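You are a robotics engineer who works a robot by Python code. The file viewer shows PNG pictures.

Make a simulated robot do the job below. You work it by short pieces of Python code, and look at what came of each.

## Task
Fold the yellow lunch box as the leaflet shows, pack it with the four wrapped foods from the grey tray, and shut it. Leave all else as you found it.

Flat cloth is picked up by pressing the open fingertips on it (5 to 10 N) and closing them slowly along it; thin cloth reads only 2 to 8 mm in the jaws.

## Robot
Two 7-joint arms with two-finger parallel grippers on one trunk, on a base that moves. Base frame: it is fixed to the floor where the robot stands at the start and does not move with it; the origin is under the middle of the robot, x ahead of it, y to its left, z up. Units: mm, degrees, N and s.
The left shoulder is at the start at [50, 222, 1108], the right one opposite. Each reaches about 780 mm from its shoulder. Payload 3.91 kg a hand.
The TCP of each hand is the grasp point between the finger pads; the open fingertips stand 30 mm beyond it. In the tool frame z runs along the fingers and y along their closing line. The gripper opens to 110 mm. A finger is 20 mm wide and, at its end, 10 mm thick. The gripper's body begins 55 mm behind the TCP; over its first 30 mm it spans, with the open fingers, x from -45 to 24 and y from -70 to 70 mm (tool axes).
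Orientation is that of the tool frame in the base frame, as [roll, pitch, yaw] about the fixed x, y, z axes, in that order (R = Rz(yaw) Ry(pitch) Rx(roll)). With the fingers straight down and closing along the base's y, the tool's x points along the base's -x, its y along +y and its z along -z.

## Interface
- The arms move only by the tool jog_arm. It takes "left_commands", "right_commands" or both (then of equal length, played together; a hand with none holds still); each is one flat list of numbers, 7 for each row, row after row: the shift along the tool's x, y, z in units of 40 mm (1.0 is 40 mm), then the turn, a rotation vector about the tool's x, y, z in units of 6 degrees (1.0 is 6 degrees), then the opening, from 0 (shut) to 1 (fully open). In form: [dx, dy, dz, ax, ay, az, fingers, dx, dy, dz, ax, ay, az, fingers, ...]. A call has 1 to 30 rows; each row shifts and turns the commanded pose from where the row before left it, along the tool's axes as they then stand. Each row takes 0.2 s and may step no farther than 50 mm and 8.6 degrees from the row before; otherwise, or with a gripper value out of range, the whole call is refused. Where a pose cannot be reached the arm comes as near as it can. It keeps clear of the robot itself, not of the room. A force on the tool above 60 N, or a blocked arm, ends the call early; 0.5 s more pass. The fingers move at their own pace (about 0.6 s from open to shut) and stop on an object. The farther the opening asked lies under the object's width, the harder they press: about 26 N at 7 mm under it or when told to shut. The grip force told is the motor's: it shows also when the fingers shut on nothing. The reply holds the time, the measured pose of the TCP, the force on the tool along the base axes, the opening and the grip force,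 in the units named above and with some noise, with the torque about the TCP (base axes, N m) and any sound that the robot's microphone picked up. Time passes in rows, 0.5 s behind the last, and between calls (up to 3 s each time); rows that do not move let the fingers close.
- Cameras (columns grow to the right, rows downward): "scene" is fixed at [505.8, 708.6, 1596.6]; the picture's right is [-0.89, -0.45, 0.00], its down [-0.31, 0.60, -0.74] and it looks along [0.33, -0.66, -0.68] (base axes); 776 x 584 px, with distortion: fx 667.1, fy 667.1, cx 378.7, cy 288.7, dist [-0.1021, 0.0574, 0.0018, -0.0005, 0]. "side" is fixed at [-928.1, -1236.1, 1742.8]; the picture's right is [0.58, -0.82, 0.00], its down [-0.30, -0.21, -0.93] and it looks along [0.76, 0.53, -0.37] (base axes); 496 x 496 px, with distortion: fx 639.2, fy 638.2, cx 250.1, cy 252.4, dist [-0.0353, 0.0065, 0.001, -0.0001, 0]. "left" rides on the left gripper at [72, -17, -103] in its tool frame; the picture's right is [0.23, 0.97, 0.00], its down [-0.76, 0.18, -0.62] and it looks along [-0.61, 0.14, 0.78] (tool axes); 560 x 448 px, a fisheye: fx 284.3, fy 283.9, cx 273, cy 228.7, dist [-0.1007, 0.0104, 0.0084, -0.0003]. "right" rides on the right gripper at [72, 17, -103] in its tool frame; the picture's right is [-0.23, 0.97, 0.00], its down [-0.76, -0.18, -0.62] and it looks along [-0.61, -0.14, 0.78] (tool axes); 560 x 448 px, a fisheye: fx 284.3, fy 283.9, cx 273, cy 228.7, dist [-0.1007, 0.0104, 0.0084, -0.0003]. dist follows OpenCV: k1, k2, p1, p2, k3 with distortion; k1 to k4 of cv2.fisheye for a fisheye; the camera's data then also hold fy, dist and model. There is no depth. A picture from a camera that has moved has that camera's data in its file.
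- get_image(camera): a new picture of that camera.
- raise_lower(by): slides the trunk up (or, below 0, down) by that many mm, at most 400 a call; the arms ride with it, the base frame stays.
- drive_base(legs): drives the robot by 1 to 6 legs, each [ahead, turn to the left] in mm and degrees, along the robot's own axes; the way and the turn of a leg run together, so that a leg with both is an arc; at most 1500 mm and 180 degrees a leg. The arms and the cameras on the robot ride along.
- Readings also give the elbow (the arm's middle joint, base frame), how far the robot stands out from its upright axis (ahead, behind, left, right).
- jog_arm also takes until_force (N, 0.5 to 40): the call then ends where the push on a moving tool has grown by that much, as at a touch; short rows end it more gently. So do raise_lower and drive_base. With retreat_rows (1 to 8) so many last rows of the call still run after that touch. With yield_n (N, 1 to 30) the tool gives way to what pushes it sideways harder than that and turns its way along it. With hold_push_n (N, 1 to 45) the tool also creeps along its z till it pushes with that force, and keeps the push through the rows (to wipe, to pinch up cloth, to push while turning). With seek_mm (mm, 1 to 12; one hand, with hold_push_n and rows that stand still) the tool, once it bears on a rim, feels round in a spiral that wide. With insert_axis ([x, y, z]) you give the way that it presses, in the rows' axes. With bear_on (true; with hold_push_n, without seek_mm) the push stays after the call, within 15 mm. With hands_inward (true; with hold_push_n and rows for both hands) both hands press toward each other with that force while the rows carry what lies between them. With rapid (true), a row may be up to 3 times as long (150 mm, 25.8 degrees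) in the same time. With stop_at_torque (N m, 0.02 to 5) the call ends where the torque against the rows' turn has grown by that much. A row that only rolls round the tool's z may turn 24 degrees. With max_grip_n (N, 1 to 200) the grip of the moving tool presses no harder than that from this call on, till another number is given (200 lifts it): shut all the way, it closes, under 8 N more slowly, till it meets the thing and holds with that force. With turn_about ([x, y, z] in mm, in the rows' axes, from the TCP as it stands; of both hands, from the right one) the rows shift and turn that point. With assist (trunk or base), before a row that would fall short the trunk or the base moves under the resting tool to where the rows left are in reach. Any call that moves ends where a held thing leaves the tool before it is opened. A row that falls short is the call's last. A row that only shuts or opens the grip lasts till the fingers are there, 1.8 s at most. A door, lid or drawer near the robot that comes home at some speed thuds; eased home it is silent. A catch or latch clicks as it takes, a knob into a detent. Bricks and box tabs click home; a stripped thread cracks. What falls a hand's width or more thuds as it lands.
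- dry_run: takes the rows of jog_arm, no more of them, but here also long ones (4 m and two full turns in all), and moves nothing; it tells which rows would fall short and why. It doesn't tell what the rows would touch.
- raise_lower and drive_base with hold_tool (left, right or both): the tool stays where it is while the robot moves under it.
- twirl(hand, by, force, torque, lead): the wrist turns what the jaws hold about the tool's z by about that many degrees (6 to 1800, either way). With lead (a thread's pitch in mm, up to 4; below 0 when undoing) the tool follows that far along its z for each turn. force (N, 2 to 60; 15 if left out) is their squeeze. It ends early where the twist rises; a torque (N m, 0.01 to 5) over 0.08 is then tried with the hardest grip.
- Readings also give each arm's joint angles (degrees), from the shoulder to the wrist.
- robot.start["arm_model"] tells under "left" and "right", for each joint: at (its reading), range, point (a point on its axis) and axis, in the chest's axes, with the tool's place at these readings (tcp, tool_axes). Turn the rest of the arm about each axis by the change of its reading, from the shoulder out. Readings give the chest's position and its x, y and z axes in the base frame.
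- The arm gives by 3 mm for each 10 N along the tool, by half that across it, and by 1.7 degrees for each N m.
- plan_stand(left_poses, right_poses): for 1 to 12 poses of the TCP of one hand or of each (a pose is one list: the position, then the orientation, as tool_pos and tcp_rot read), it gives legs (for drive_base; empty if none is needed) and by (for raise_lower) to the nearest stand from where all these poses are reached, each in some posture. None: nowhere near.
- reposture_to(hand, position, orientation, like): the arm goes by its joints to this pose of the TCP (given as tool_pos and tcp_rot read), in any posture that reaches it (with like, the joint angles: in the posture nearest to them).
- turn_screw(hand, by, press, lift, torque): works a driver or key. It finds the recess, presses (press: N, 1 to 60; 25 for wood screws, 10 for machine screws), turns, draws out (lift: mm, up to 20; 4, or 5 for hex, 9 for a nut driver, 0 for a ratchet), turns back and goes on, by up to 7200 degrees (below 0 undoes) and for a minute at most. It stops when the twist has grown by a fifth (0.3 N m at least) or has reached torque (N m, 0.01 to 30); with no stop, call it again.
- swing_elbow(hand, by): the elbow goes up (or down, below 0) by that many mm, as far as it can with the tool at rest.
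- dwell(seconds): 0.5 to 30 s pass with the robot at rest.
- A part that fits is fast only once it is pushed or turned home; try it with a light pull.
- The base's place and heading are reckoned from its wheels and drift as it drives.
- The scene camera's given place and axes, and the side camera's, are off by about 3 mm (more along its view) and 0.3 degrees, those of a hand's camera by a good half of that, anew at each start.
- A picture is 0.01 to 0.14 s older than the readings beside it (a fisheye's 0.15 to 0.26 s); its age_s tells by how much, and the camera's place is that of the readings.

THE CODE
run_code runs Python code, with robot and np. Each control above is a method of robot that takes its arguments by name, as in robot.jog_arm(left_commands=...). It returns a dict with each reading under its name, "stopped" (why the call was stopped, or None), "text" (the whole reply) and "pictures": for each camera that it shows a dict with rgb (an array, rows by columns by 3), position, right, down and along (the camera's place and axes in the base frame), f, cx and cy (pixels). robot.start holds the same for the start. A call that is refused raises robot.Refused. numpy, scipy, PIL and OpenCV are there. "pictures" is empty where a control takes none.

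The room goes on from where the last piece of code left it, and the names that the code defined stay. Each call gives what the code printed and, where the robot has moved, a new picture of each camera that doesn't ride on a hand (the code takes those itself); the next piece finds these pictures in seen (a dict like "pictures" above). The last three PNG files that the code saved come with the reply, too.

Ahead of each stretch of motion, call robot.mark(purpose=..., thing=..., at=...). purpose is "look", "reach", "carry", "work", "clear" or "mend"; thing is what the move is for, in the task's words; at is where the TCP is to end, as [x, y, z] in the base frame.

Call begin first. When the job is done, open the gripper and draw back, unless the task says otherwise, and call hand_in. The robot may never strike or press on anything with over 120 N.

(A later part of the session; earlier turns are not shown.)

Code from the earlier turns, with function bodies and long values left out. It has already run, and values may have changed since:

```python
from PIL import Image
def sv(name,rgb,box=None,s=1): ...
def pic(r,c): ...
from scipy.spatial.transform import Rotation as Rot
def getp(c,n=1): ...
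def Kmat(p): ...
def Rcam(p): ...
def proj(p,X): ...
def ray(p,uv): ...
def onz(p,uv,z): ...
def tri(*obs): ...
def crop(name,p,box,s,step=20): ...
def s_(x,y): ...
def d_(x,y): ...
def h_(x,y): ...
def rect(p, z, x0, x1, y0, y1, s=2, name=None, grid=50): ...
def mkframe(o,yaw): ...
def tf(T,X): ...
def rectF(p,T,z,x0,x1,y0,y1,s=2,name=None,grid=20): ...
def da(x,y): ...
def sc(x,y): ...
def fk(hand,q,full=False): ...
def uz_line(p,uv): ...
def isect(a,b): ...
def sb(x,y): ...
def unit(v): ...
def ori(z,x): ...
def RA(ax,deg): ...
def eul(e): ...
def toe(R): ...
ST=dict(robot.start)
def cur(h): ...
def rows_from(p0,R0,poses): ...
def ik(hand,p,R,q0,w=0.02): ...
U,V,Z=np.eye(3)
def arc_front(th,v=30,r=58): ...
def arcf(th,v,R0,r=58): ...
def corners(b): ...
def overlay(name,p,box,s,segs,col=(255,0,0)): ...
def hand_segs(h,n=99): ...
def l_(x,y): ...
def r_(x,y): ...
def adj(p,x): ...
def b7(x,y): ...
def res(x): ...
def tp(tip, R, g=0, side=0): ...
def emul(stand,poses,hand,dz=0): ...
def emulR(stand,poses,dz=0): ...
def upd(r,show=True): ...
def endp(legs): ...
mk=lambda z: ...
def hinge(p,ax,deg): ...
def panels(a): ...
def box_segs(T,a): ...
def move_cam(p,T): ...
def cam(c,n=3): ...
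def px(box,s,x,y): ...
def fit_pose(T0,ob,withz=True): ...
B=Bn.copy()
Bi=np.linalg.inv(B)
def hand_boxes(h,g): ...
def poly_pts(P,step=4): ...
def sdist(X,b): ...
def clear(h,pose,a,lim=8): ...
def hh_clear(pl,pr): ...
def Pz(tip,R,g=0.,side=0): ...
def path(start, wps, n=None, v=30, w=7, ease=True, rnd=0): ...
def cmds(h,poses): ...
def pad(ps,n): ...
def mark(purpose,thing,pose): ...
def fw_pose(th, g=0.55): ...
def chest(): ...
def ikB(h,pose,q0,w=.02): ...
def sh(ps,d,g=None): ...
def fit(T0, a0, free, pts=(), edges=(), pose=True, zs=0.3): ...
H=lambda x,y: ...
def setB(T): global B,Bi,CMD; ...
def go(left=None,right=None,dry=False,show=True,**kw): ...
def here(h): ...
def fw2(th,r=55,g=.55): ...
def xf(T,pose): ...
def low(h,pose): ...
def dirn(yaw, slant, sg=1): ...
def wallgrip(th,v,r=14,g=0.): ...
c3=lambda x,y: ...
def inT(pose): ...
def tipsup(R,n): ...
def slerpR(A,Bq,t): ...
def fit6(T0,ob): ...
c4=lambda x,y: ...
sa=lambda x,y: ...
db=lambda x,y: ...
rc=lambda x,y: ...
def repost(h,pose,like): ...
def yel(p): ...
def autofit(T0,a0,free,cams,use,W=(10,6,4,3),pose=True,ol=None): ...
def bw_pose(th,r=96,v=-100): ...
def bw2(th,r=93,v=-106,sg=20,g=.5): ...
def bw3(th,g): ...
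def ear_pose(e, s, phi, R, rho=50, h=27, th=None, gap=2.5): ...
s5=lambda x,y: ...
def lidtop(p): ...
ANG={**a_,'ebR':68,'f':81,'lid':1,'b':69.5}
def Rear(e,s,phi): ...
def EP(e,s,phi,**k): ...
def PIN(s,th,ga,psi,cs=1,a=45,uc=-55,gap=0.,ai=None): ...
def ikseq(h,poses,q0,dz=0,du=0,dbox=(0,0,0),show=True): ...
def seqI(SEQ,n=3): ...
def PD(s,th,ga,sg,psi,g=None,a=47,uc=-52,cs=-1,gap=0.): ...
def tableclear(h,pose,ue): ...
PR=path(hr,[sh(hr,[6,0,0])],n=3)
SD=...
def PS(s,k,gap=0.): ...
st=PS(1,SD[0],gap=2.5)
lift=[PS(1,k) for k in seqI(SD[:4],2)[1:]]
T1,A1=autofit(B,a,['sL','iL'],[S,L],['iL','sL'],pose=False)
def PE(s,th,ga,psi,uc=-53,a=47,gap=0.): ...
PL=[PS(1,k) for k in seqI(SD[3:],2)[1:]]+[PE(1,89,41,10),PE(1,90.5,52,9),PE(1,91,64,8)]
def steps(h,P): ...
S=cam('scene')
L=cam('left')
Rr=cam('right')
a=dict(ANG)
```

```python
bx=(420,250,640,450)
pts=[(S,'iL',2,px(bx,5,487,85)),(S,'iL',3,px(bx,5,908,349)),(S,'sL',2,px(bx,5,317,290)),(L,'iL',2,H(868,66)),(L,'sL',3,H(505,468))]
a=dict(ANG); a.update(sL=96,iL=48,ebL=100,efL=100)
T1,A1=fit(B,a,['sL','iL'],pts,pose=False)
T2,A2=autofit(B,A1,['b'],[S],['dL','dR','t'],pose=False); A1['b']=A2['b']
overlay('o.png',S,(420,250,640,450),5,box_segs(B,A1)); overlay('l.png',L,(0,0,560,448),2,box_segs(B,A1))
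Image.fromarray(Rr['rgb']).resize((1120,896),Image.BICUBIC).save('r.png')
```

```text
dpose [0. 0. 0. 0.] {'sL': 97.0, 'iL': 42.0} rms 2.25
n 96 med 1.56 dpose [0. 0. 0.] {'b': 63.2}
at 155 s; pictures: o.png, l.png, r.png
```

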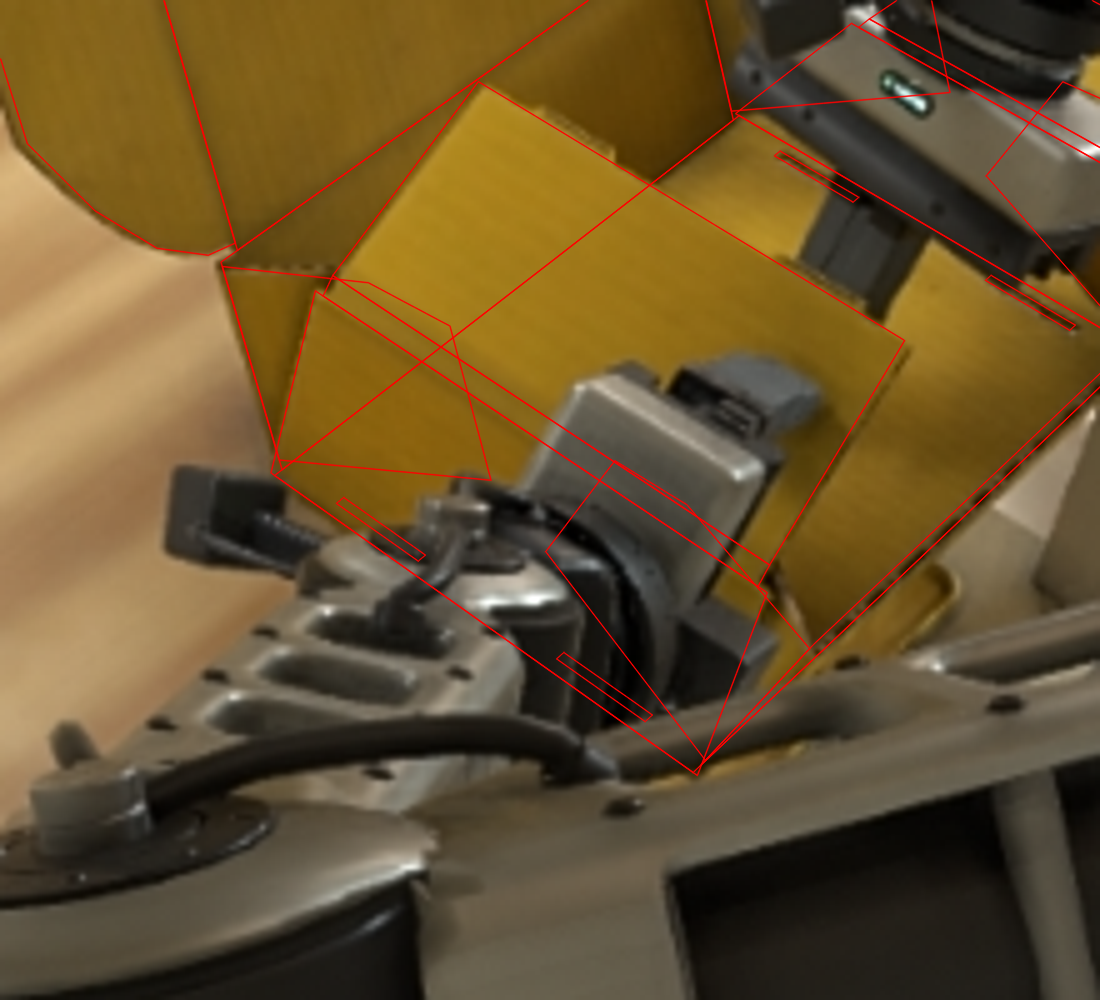

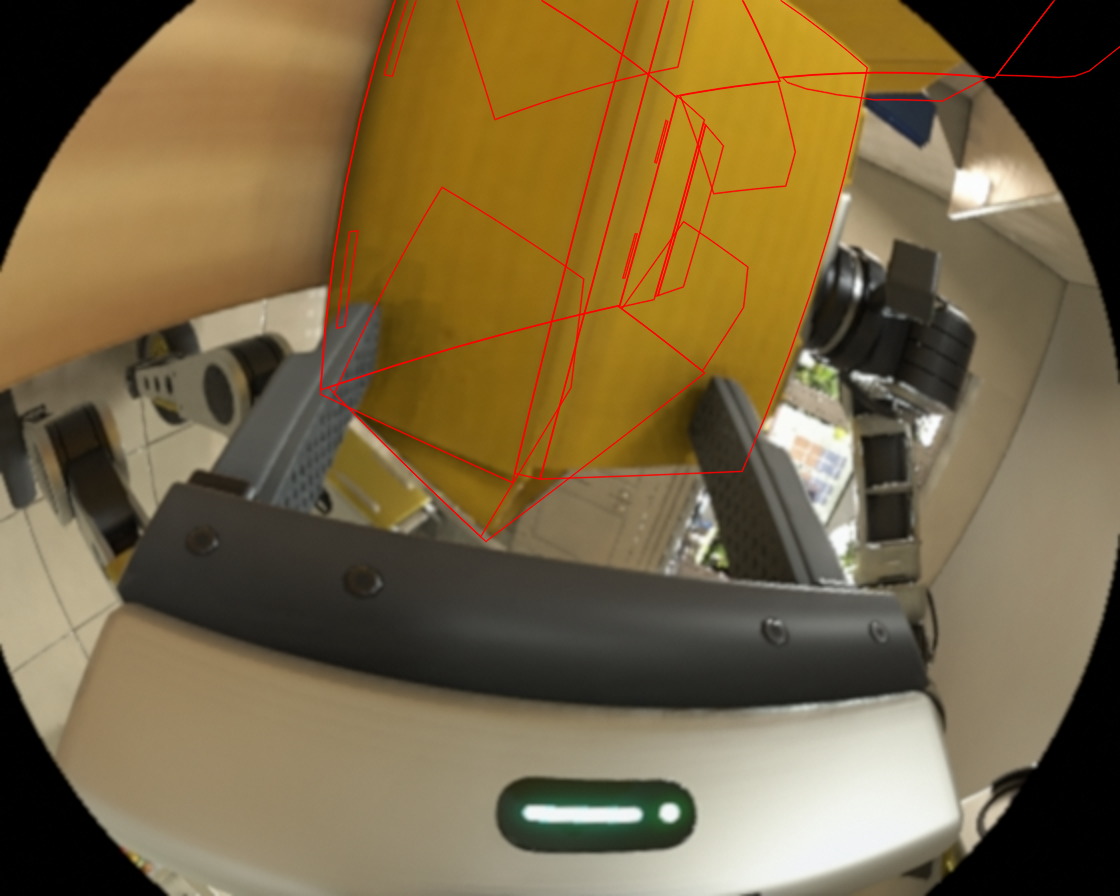

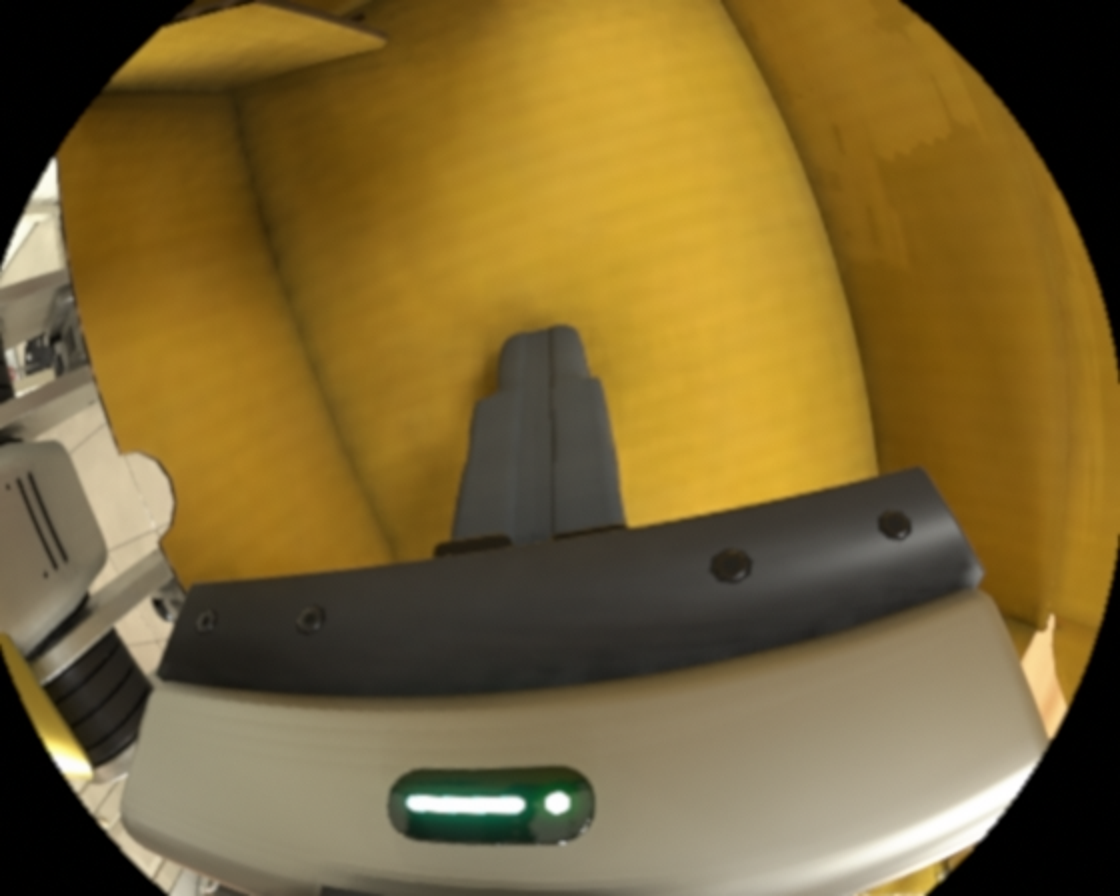

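```python
def meas(h): p,R=cur(h); return (tf(Bi,p),Bi[:3,:3]@R,ST[h+'_opening']/110)
def seat(h,s,th,ga):
    p,R,g=meas(h); w=lambda t:np.cos(np.radians(t))*s*V+np.sin(np.radians(t))*Z; o=lambda t:np.sin(np.radians(t))*s*V-np.cos(np.radians(t))*Z
    S1=np.array([0,s*123.5,-1.5])+72.5*w(th); S2=S1+7*w(th+ga/2)
    for y in(1,-1):
        for x in(-10,10):
            c=p+R@[x,y*g*55,30]
            print(y,x,np.round(c,1),'inner rho %.1f off %.1f'%((c-S2)@w(th+ga),(c-S2)@o(th+ga)),'| wall a %.1f off %.1f'%(-(c-S1)@w(th),(c-S1)@o(th)))
seat('left',1,97,42)
```

```text
1 -10 [-61.9  78.5 100.7] inner rho 40.6 off -3.4 | wall a -34.4 off -32.2
1 10 [-42.2  80.9 102.3] inner rho 39.8 off -0.6 | wall a -35.7 off -29.6
-1 -10 [-61.9 126.3  26.1] inner rho -44.4 off -28.3 | wall a 45.4 off 6.2
-1 10 [-42.2 128.8  27.7] inner rho -45.2 off -25.5 | wall a 44.1 off 8.8
at 155 s; pictures: none, as the robot has not moved
```

```python
PL=[PE(1,92.5,68,7.5,a=42,gap=-1),PE(1,91,82,7,a=40.5,gap=-1),PE(1,90.5,95,6,a=40,gap=-1),PE(1,90,108,5.5,a=40,gap=-1)]
print(steps('left',PL),[round(p[2]*110) for p in PL]); go(PL,dry=True)
mark('work','yellow lunch box (left inner panel)',PL[-1])
r=go(PL)
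S=cam('scene'); L=cam('left'); Rr=cam('right')
a=dict(ANG); a.update(sL=91,iL=100,ebL=95,efL=95,b=70)
T2,A2=autofit(B,a,['b'],[S],['dL','dR','t'],pose=False)
overlay('o.png',S,(420,220,660,450),5,box_segs(B,A2)); overlay('l.png',L,(0,0,560,448),2,box_segs(B,A2))
overlay('r.png',Rr,(0,0,560,448),2,box_segs(B,A2))
```

```text
[(2, np.float64(3.5)), (2, np.float64(5.5)), (3, np.float64(6.1)), (3, np.float64(6.0))] [77, 69, 62, 55]
4 rows: every row is in reach
t=158.6 stop=None
 l tip(B)=[-51.9  98.3  63.1] F(B)=[-3.6  1.2 31.4] T=[-1.31  0.23 -0.2 ] open=58.4 gf=10.1 q=[  72   63 -102  131 -105   36   66]
 r tip(B)=[ -9.7 -17.    4.6] F(B)=[ 1.6 -1.4 21.2] T=[-0.   -0.02  0.04] open=0.0 gf=20.2 q=[  60   37  -88  115 -118   65   -4]
  > left joints allow a turn about the tool's z of: [270.0, -110.0]
   left meas-cmd [ 0.8 -2.7 14.1] [-3.4 -0.9 -0.2]
n 106 med 1.79 dpose [0. 0. 0.] {'b': 69.7}
at 159 s; pictures: scene, side, o.png, l.png, r.png
```

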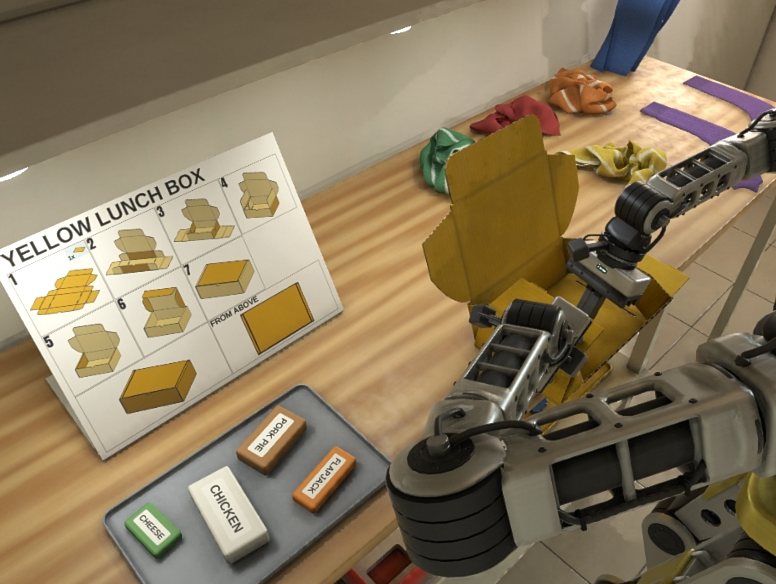

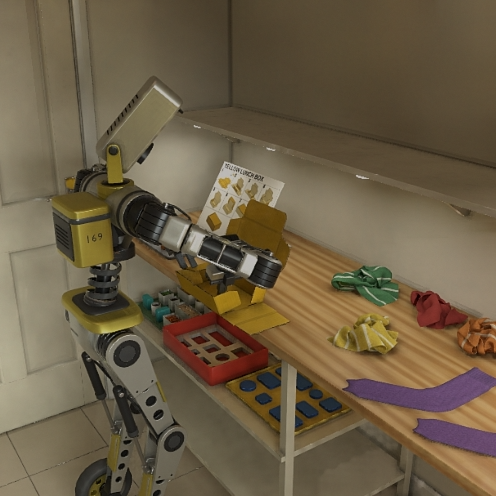

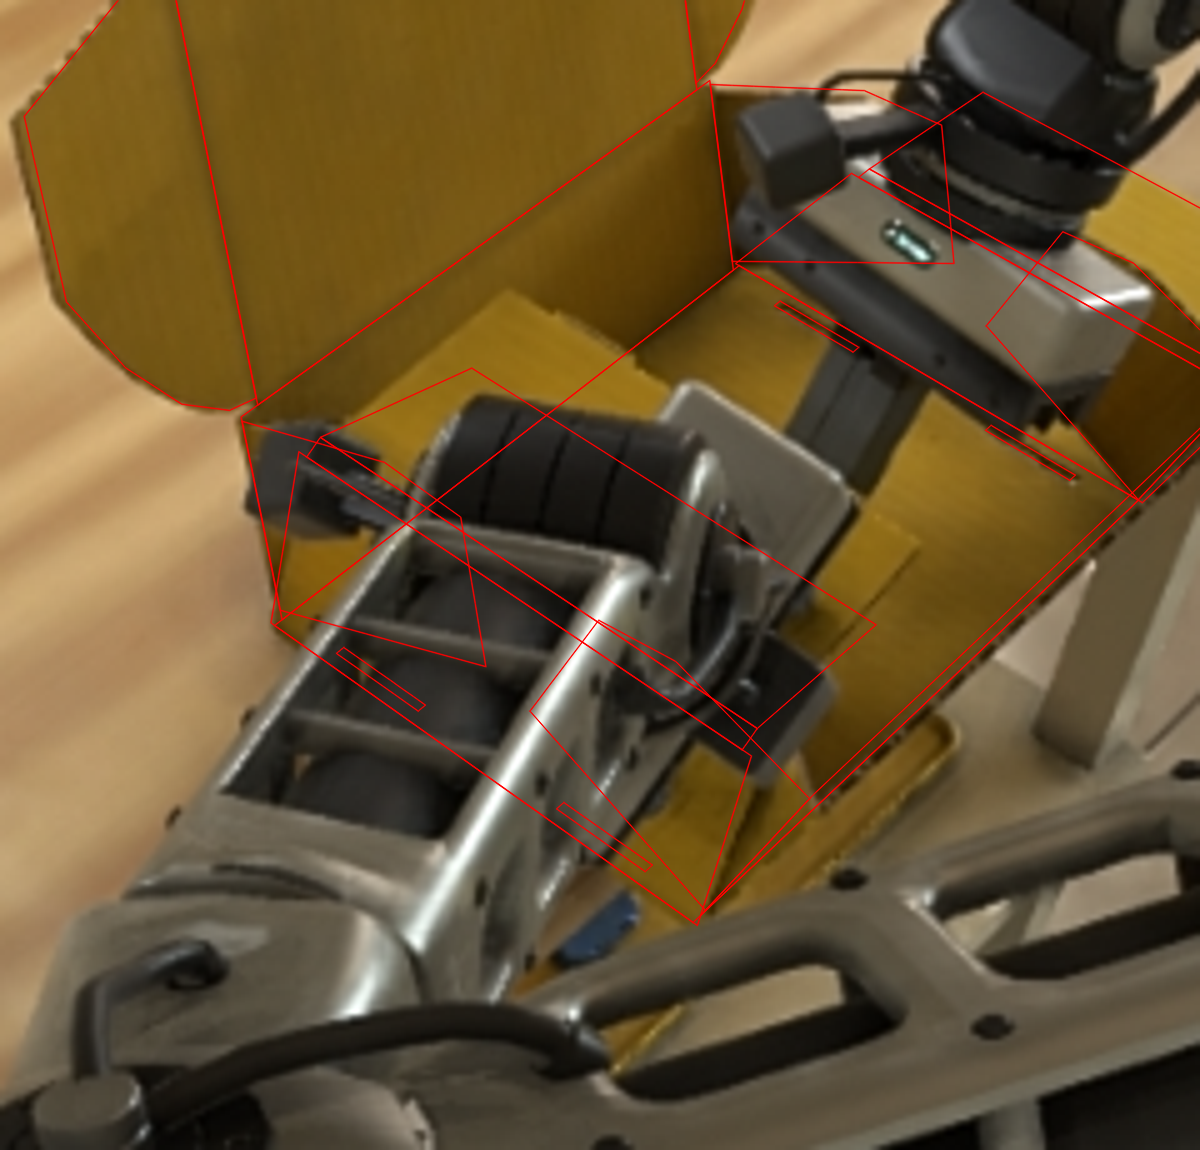

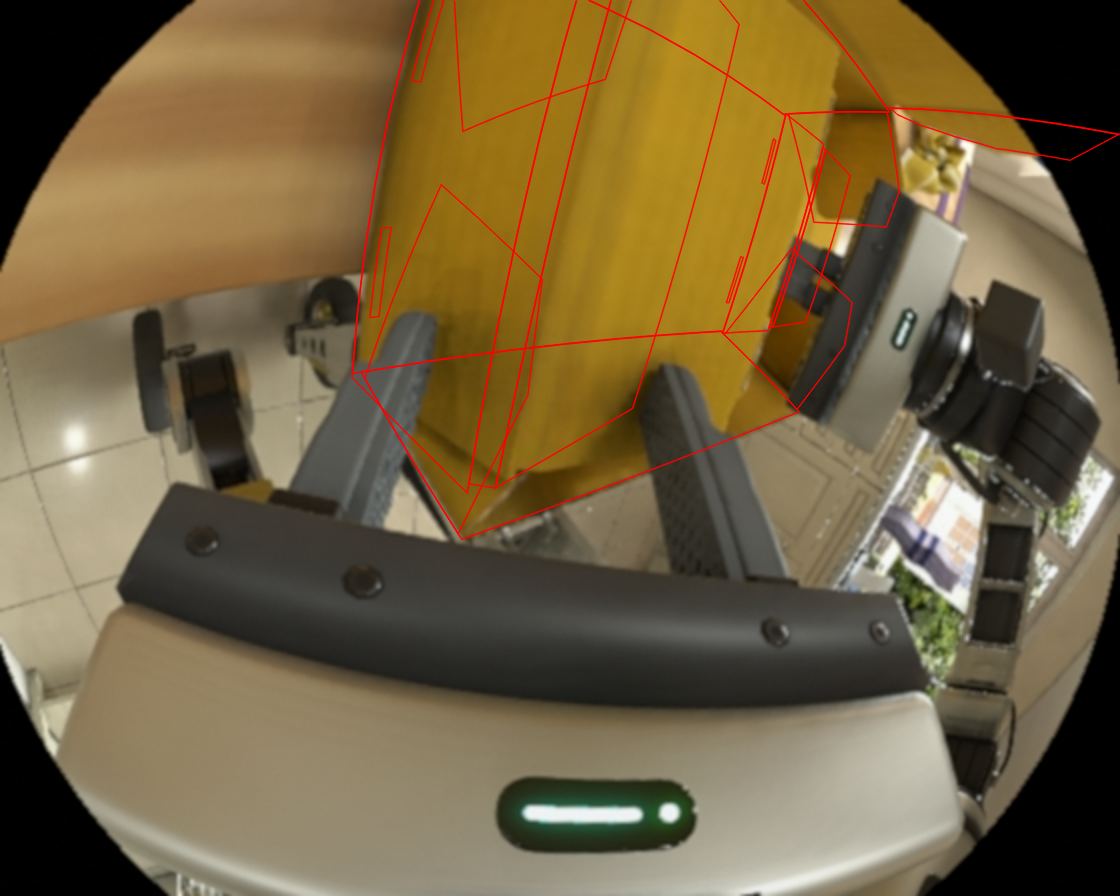

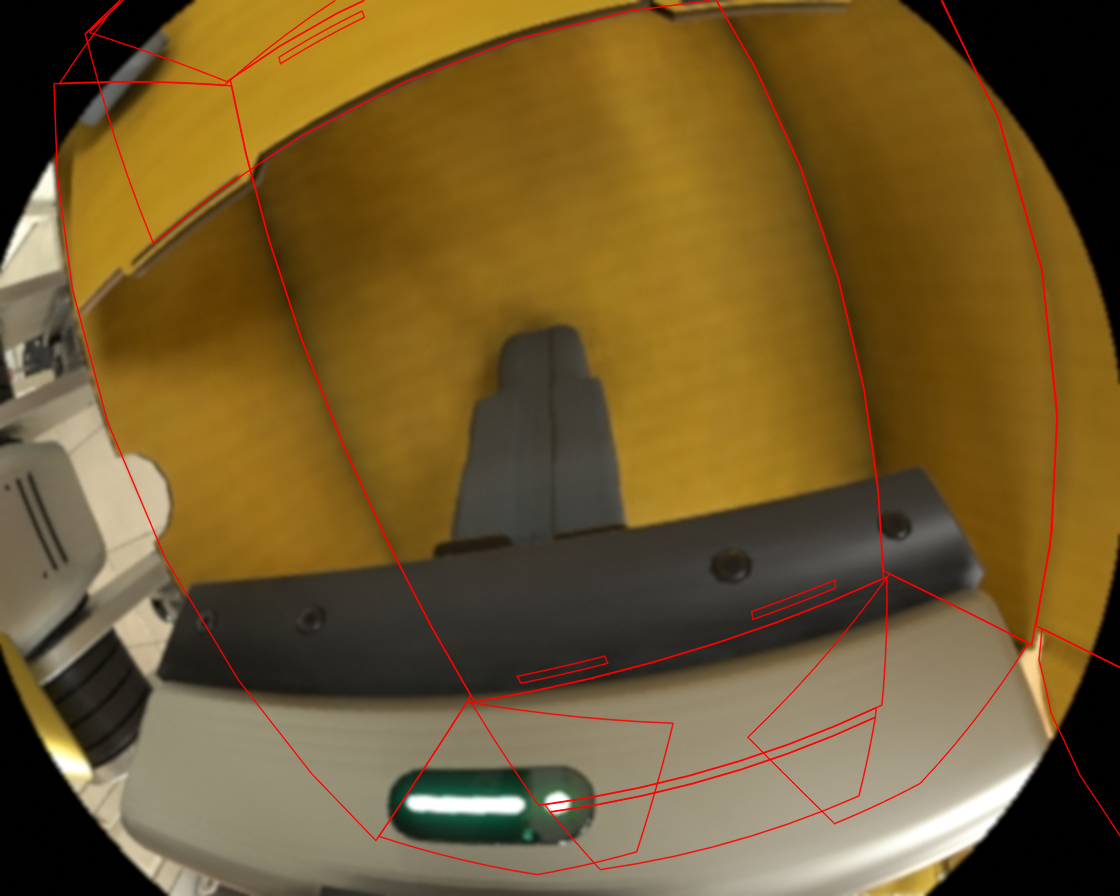

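```python
bx=(420,220,660,450)
pts=[(S,'iL',2,px(bx,5,510,290)),(S,'iL',3,px(bx,5,920,540)),(L,'iL',3,H(728,430)),(Rr,'iL',3,H(80,308)),(Rr,'iL',2,H(848,6))]
a=dict(ANG); a.update(sL=98,iL=72,ebL=110,efL=120,b=70)
T1,A1=fit(B,a,['sL','iL'],pts,pose=False)
T2,A2=fit(B,a,['sL','iL'],pts+[(L,'sL',3,H(497,478))],pose=False)
seat('left',1,A1['sL'],A1['iL'])
D=cam('side')
overlay('d.png',D,(165,190,315,340),7,box_segs(B,A1))
overlay('l.png',L,(150,130,450,300),4,box_segs(B,A1))
crop('c.png',S,(540,225,700,345),7)
```

```text
dpose [0. 0. 0. 0.] {'sL': 101.6, 'iL': 69.2} rms 9.17
dpose [0. 0. 0. 0.] {'sL': 101.4, 'iL': 69.6} rms 8.54
1 -10 [-62.2  75.2  80.8] inner rho 29.4 off 1.7 | wall a -17.8 off -30.8
1 10 [-42.3  76.3  82.6] inner rho 28.5 off 3.7 | wall a -19.3 off -29.3
-1 -10 [-61.4 120.3  43.7] inner rho -21.1 off -27.7 | wall a 27.6 off 5.9
-1 10 [-41.6 121.4  45.5] inner rho -21.9 off -25.7 | wall a 26.1 off 7.4
at 159 s; pictures: d.png, l.png, c.png
```

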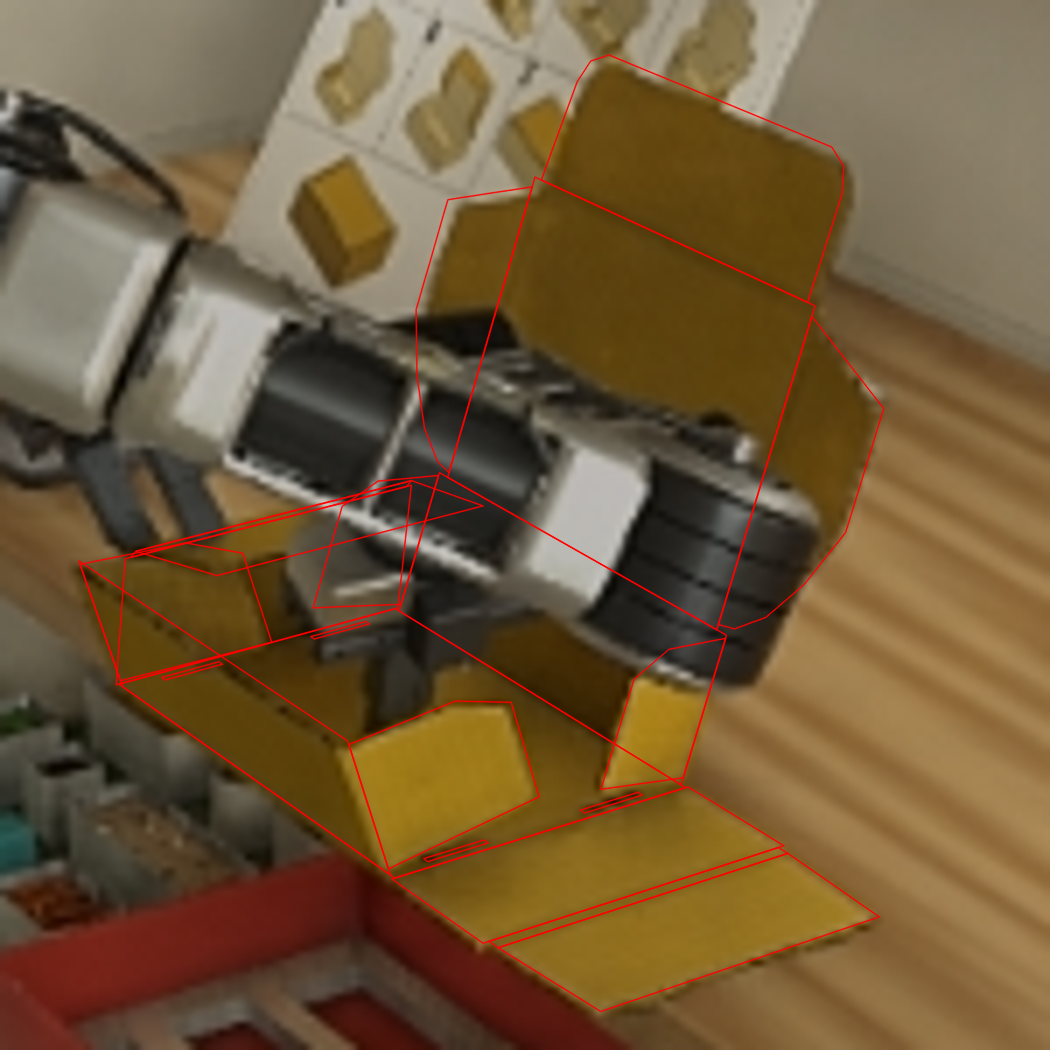

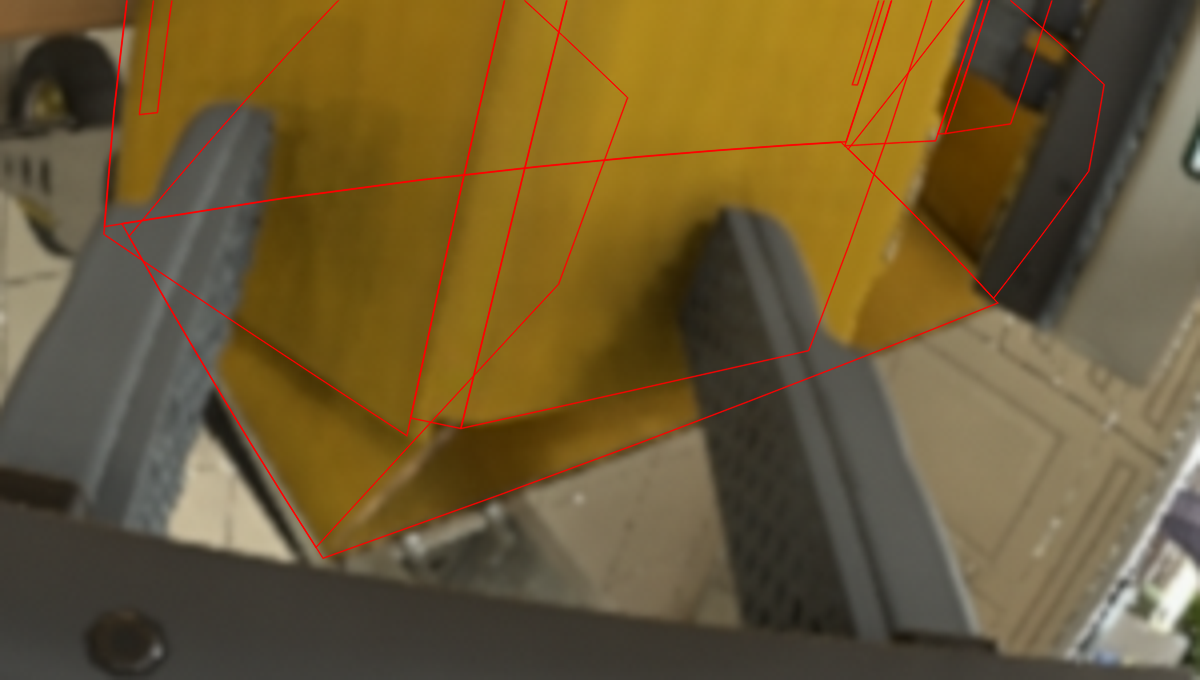

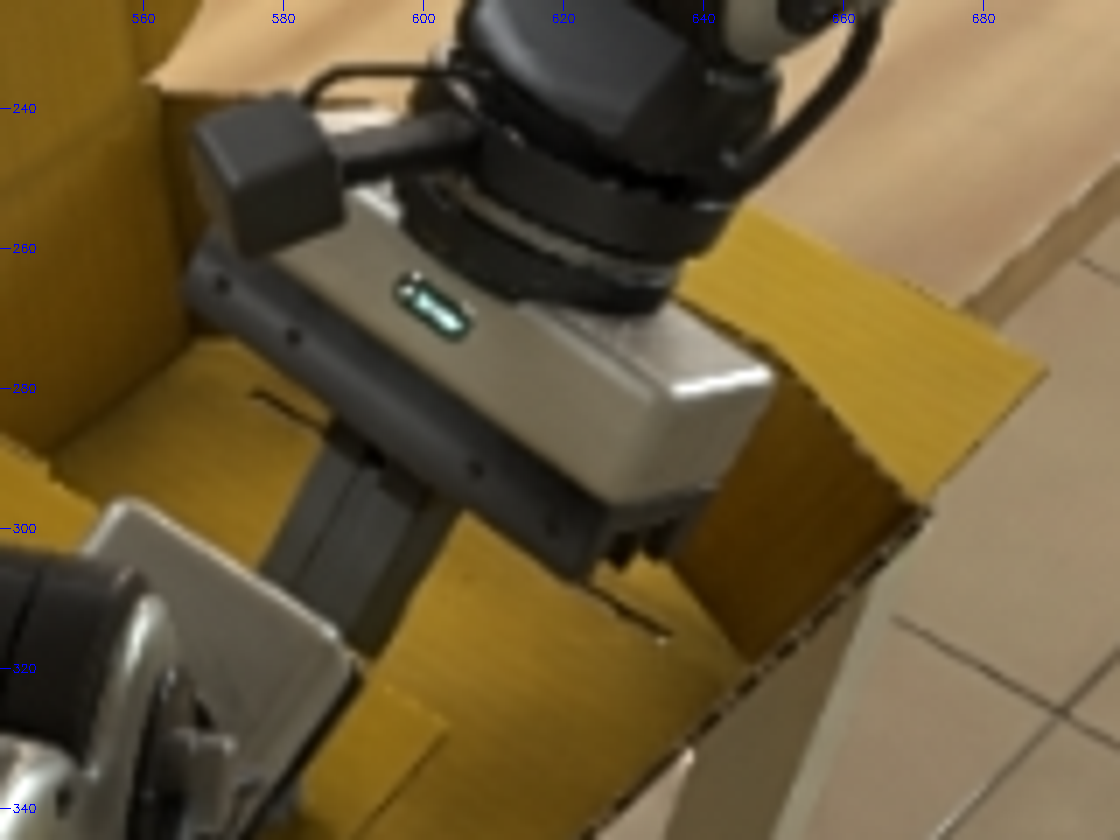

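```python
PL=[PE(1,91.5,92,6,a=40,gap=-1),PE(1,91.5,77,7,a=41,gap=-1),PE(1,90.5,66,7,a=43,gap=-1),PE(1,89.5,60,7,a=44,gap=-1)]
print(steps('left',PL),[round(p[2]*110) for p in PL]); go(PL,dry=True)
mark('mend','yellow lunch box (left inner panel)',PL[-1])
r=go(PL+[PL[-1]])
S=cam('scene'); L=cam('left'); Rr=cam('right'); D=cam('side')
a=dict(ANG); a.update(sL=91,iL=55,ebL=95,efL=95,b=70)
T2,A2=autofit(B,a,['b'],[S],['dL','dR','t'],pose=False)
overlay('o.png',S,(420,220,660,450),5,box_segs(B,A2)); overlay('l.png',L,(0,0,560,448),2,box_segs(B,A2))
overlay('r.png',Rr,(0,0,560,448),2,box_segs(B,A2))
```

```text
[(3, np.float64(6.5)), (4, np.float64(7.6)), (4, np.float64(6.5)), (3, np.float64(4.0))] [63, 72, 80, 84]
4 rows: every row is in reach
t=159.8 stop=None
 l tip(B)=[-53.  105.   64.4] F(B)=[-0.2  0.6  0.8] T=[-0.09  0.03 -0.03] open=83.7 gf=0.5 q=[ 52  70 -91 122 -54  22   6]
 r tip(B)=[ -9.7 -17.    4.6] F(B)=[ 0.3 -1.8 22.2] T=[-0.03  0.02  0.01] open=0.0 gf=21.0 q=[  60   38  -88  115 -118   65   -4]
  > left joints allow a turn about the tool's z of: [190.0, -240.0]
   left meas-cmd [0.  0.4 0.3] [-0.3 -0.2 -0.2]
n 102 med 1.72 dpose [0. 0. 0.] {'b': 68.3}
at 160 s; pictures: scene, side, o.png, l.png, r.png
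```

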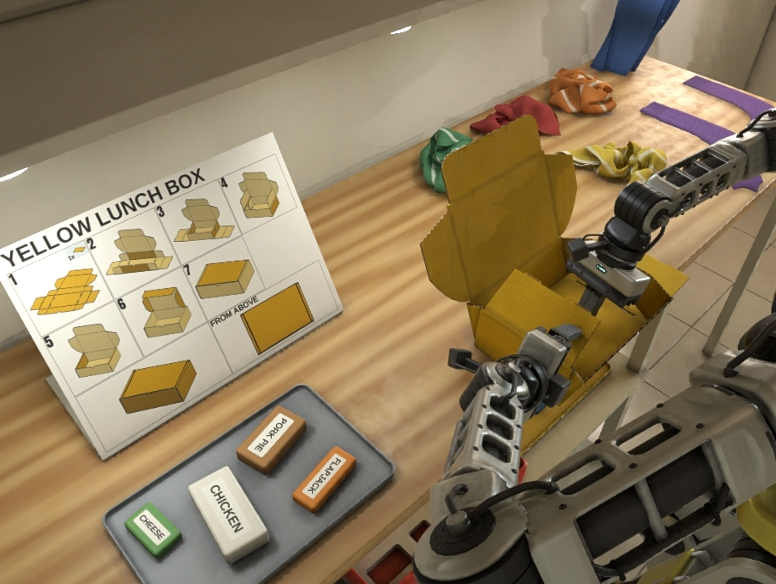

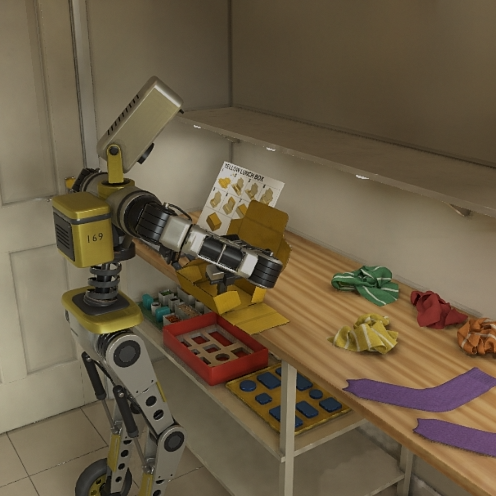

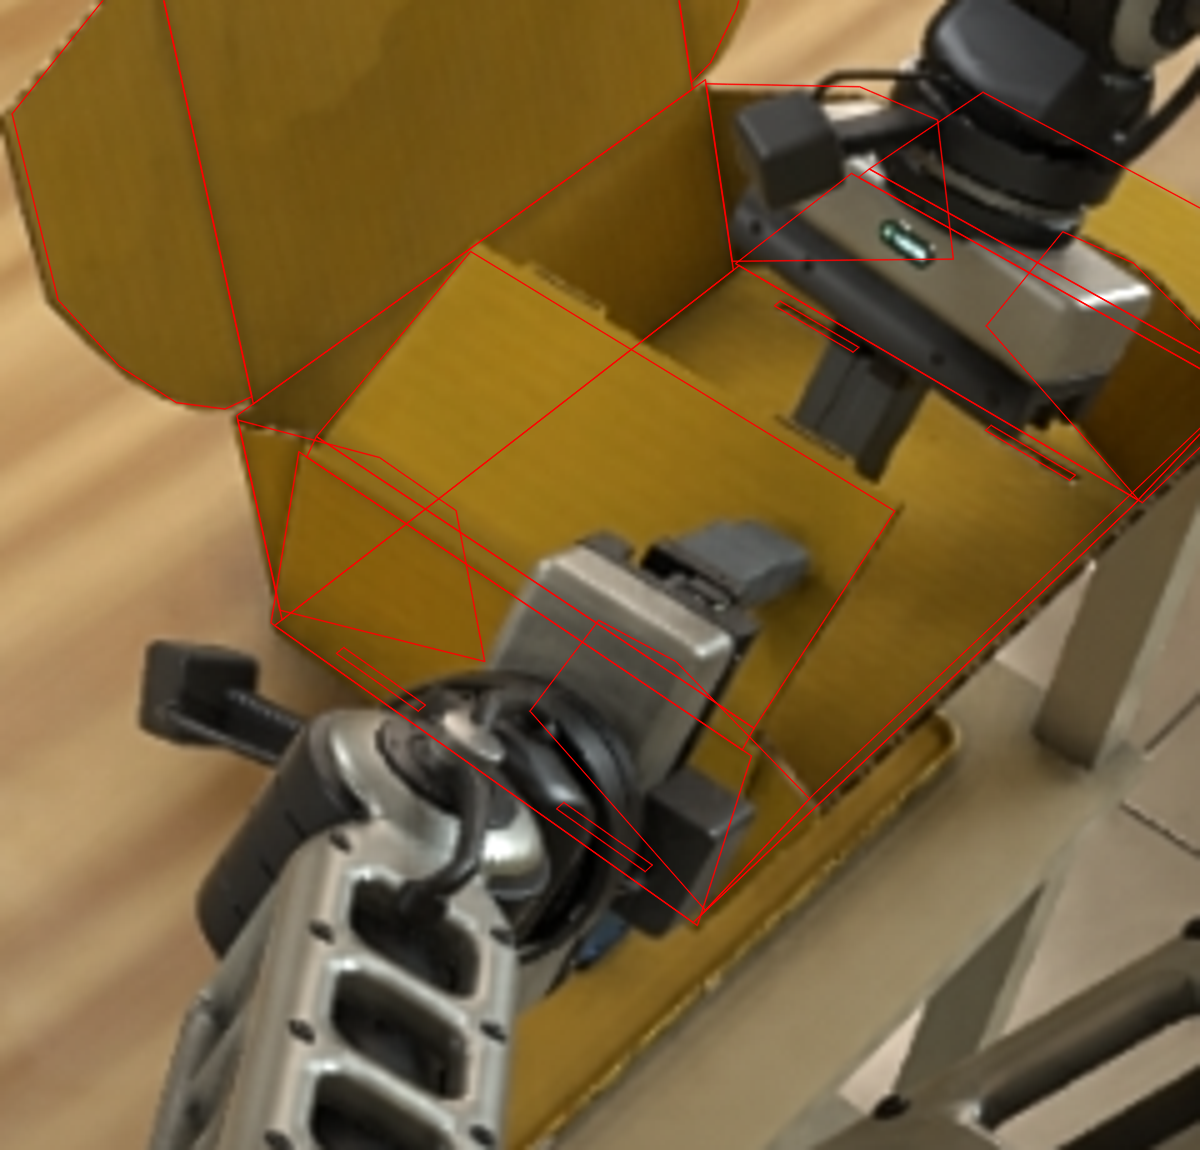

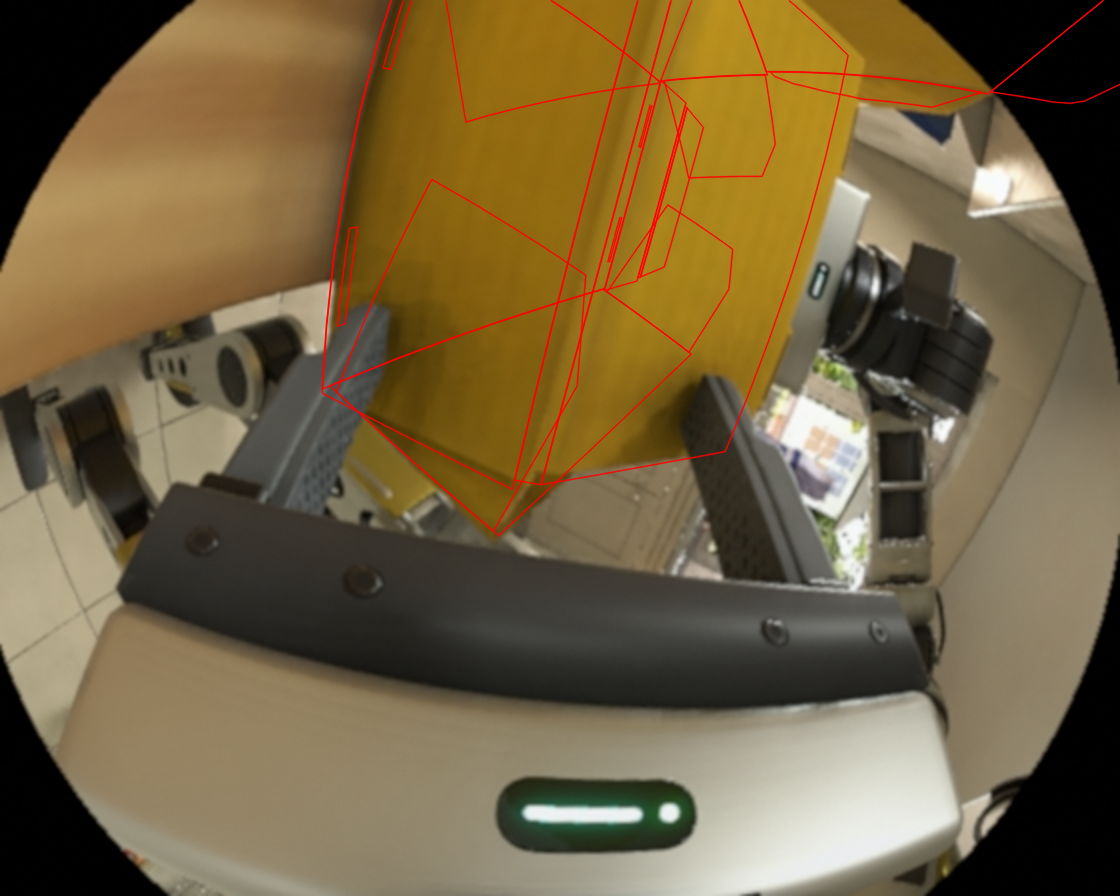

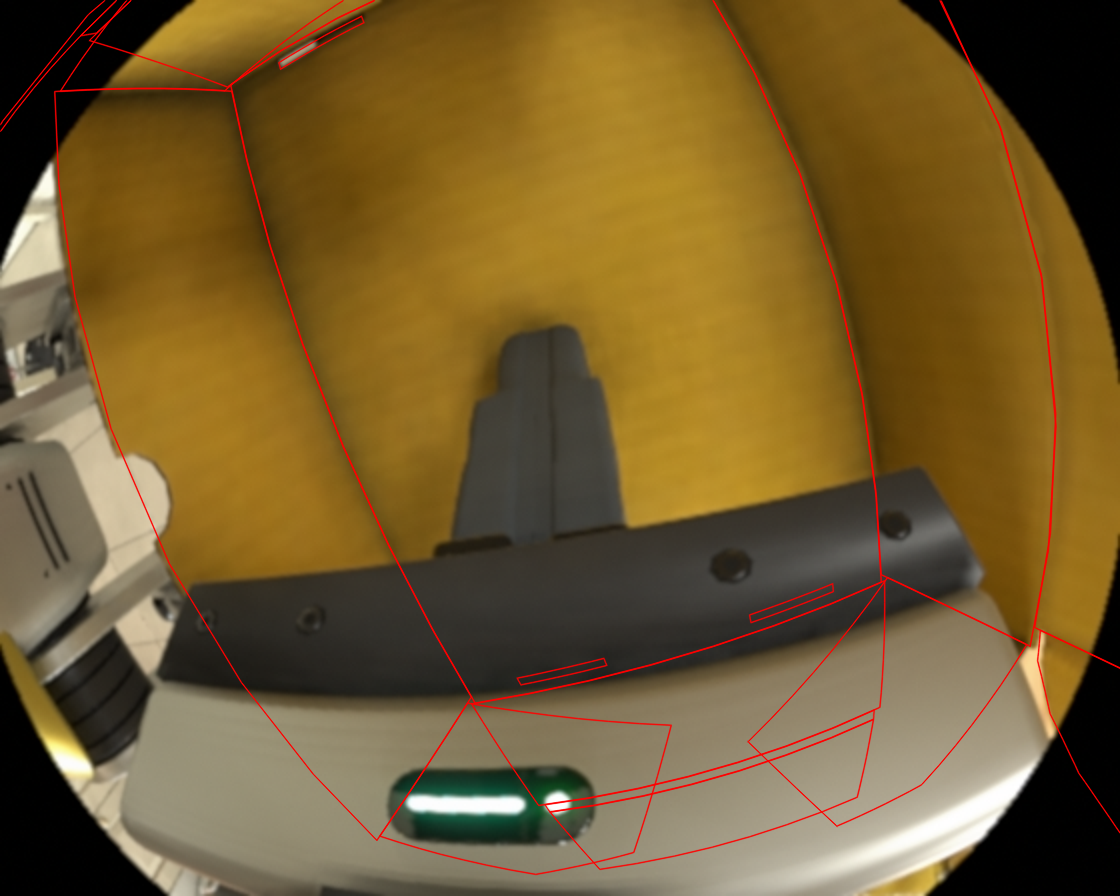

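```python
ANG.update(b=68,f=72,sL=92,iL=53,ebL=95,efL=95)
def earc(e,s,b,phi,n=51,w=68.5):
    t=np.radians(b); wv=np.array([e*np.cos(t),0,np.sin(t)]); nv=np.array([-e*np.sin(t),0,np.cos(t)]); f=np.radians(phi)
    return np.array([e*78.5,s*120,0])+w*wv+n*(np.cos(f)*s*V+np.sin(f)*nv)
cb,cf=earc(1,-1,68,68),earc(-1,-1,72,80); print(cb,cf)
yv=unit((cb-cf)*[1,1,0]); RX=ori(dirn(0,86,1),np.cross(Z,yv)); mid=(cb+cf)/2
tgt=Pz(mid+[0,0,22],RX,1.)
hr=here('right')
wr=[Pz([-9,-22,30],hr[1],0.),Pz([-4,-62,98],slerpR(hr[1],RX,.6),.6),Pz(mid+[0,20,26],RX,1.),tgt]
PR=path(hr,wr,v=30,rnd=.5)
for p in PR: print(np.round(p[0]+30*p[1][:,2]),round(p[2]*110),clear('right',p,ANG,10),hh_clear(here('left'),p)[0])
go(None,PR,dry=True)
```

```text
[  60.32 -139.1    81.23] [ -51.9  -128.86   80.67]
[-11. -19.   7.] 0 ['tip+/base 4', 'tip-/base 4'] 74
[ -9. -25.  34.] 4 [] 96
[ -7. -39.  59.] 28 [] 115
[ -5. -53.  83.] 52 [] 122
[ -2. -74. 100.] 76 [] 138
[   2. -103.  105.] 101 [] 165
[   4. -124.  105.] 110 [] 176
[   4. -134.  103.] 110 [] 181
8 rows: every row is in reach
at 160 s; pictures: scene, side
```

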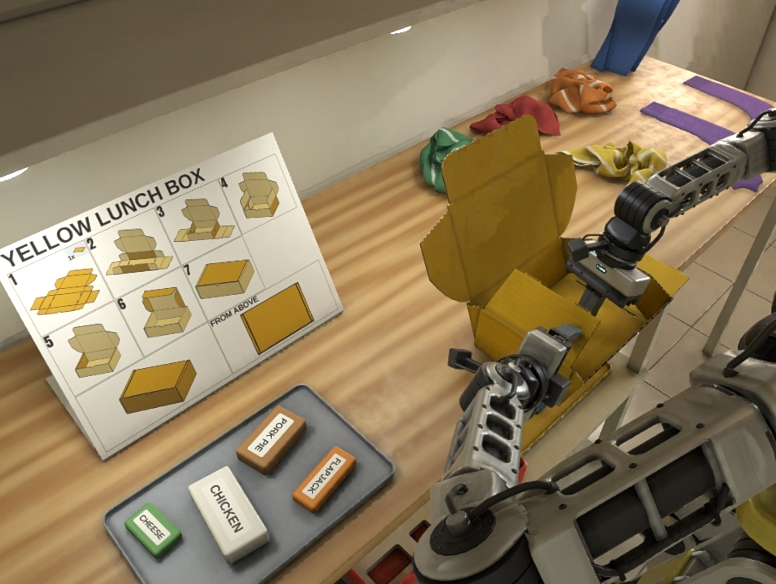

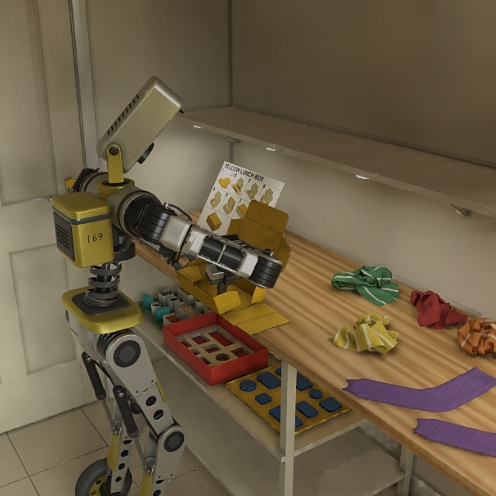

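```python
wr=[Pz([-10,-17,22],hr[1],0.),Pz([-4,-62,98],slerpR(hr[1],RX,.6),.6),Pz(mid+[0,20,26],RX,1.),tgt]
PR=path(hr,wr,v=30,rnd=.4)
mark('reach','yellow lunch box (right ears)',tgt)
r=go(None,PR)
S=cam('scene'); L=cam('left'); Rr=cam('right'); D=cam('side')
overlay('o.png',S,(520,200,700,360),6,box_segs(B,ANG)); overlay('d.png',D,(185,240,305,340),9,box_segs(B,ANG))
overlay('r.png',Rr,(0,0,560,448),2,box_segs(B,ANG))
```

```text
t=162.4 stop=None
 l tip(B)=[-51.7 105.4  63.5] F(B)=[-0.3 -0.2  2.7] T=[-0.15  0.01 -0.01] open=83.8 gf=0.7 q=[ 52  70 -91 122 -54  22   7]
 r tip(B)=[   5.6 -134.1  105. ] F(B)=[ 0.7 -0.2 -0.2] T=[-0.03 -0.05  0.  ] open=110.1 gf=0.0 q=[ 75  49 -82 121 -98  89 -13]
  > right joints allow a turn about the tool's z of: [190.0, -160.0]
   right meas-cmd [ 1.4 -0.2  2.1] [0.1 0.  0.2]
at 162 s; pictures: scene, side, o.png, d.png, r.png
```

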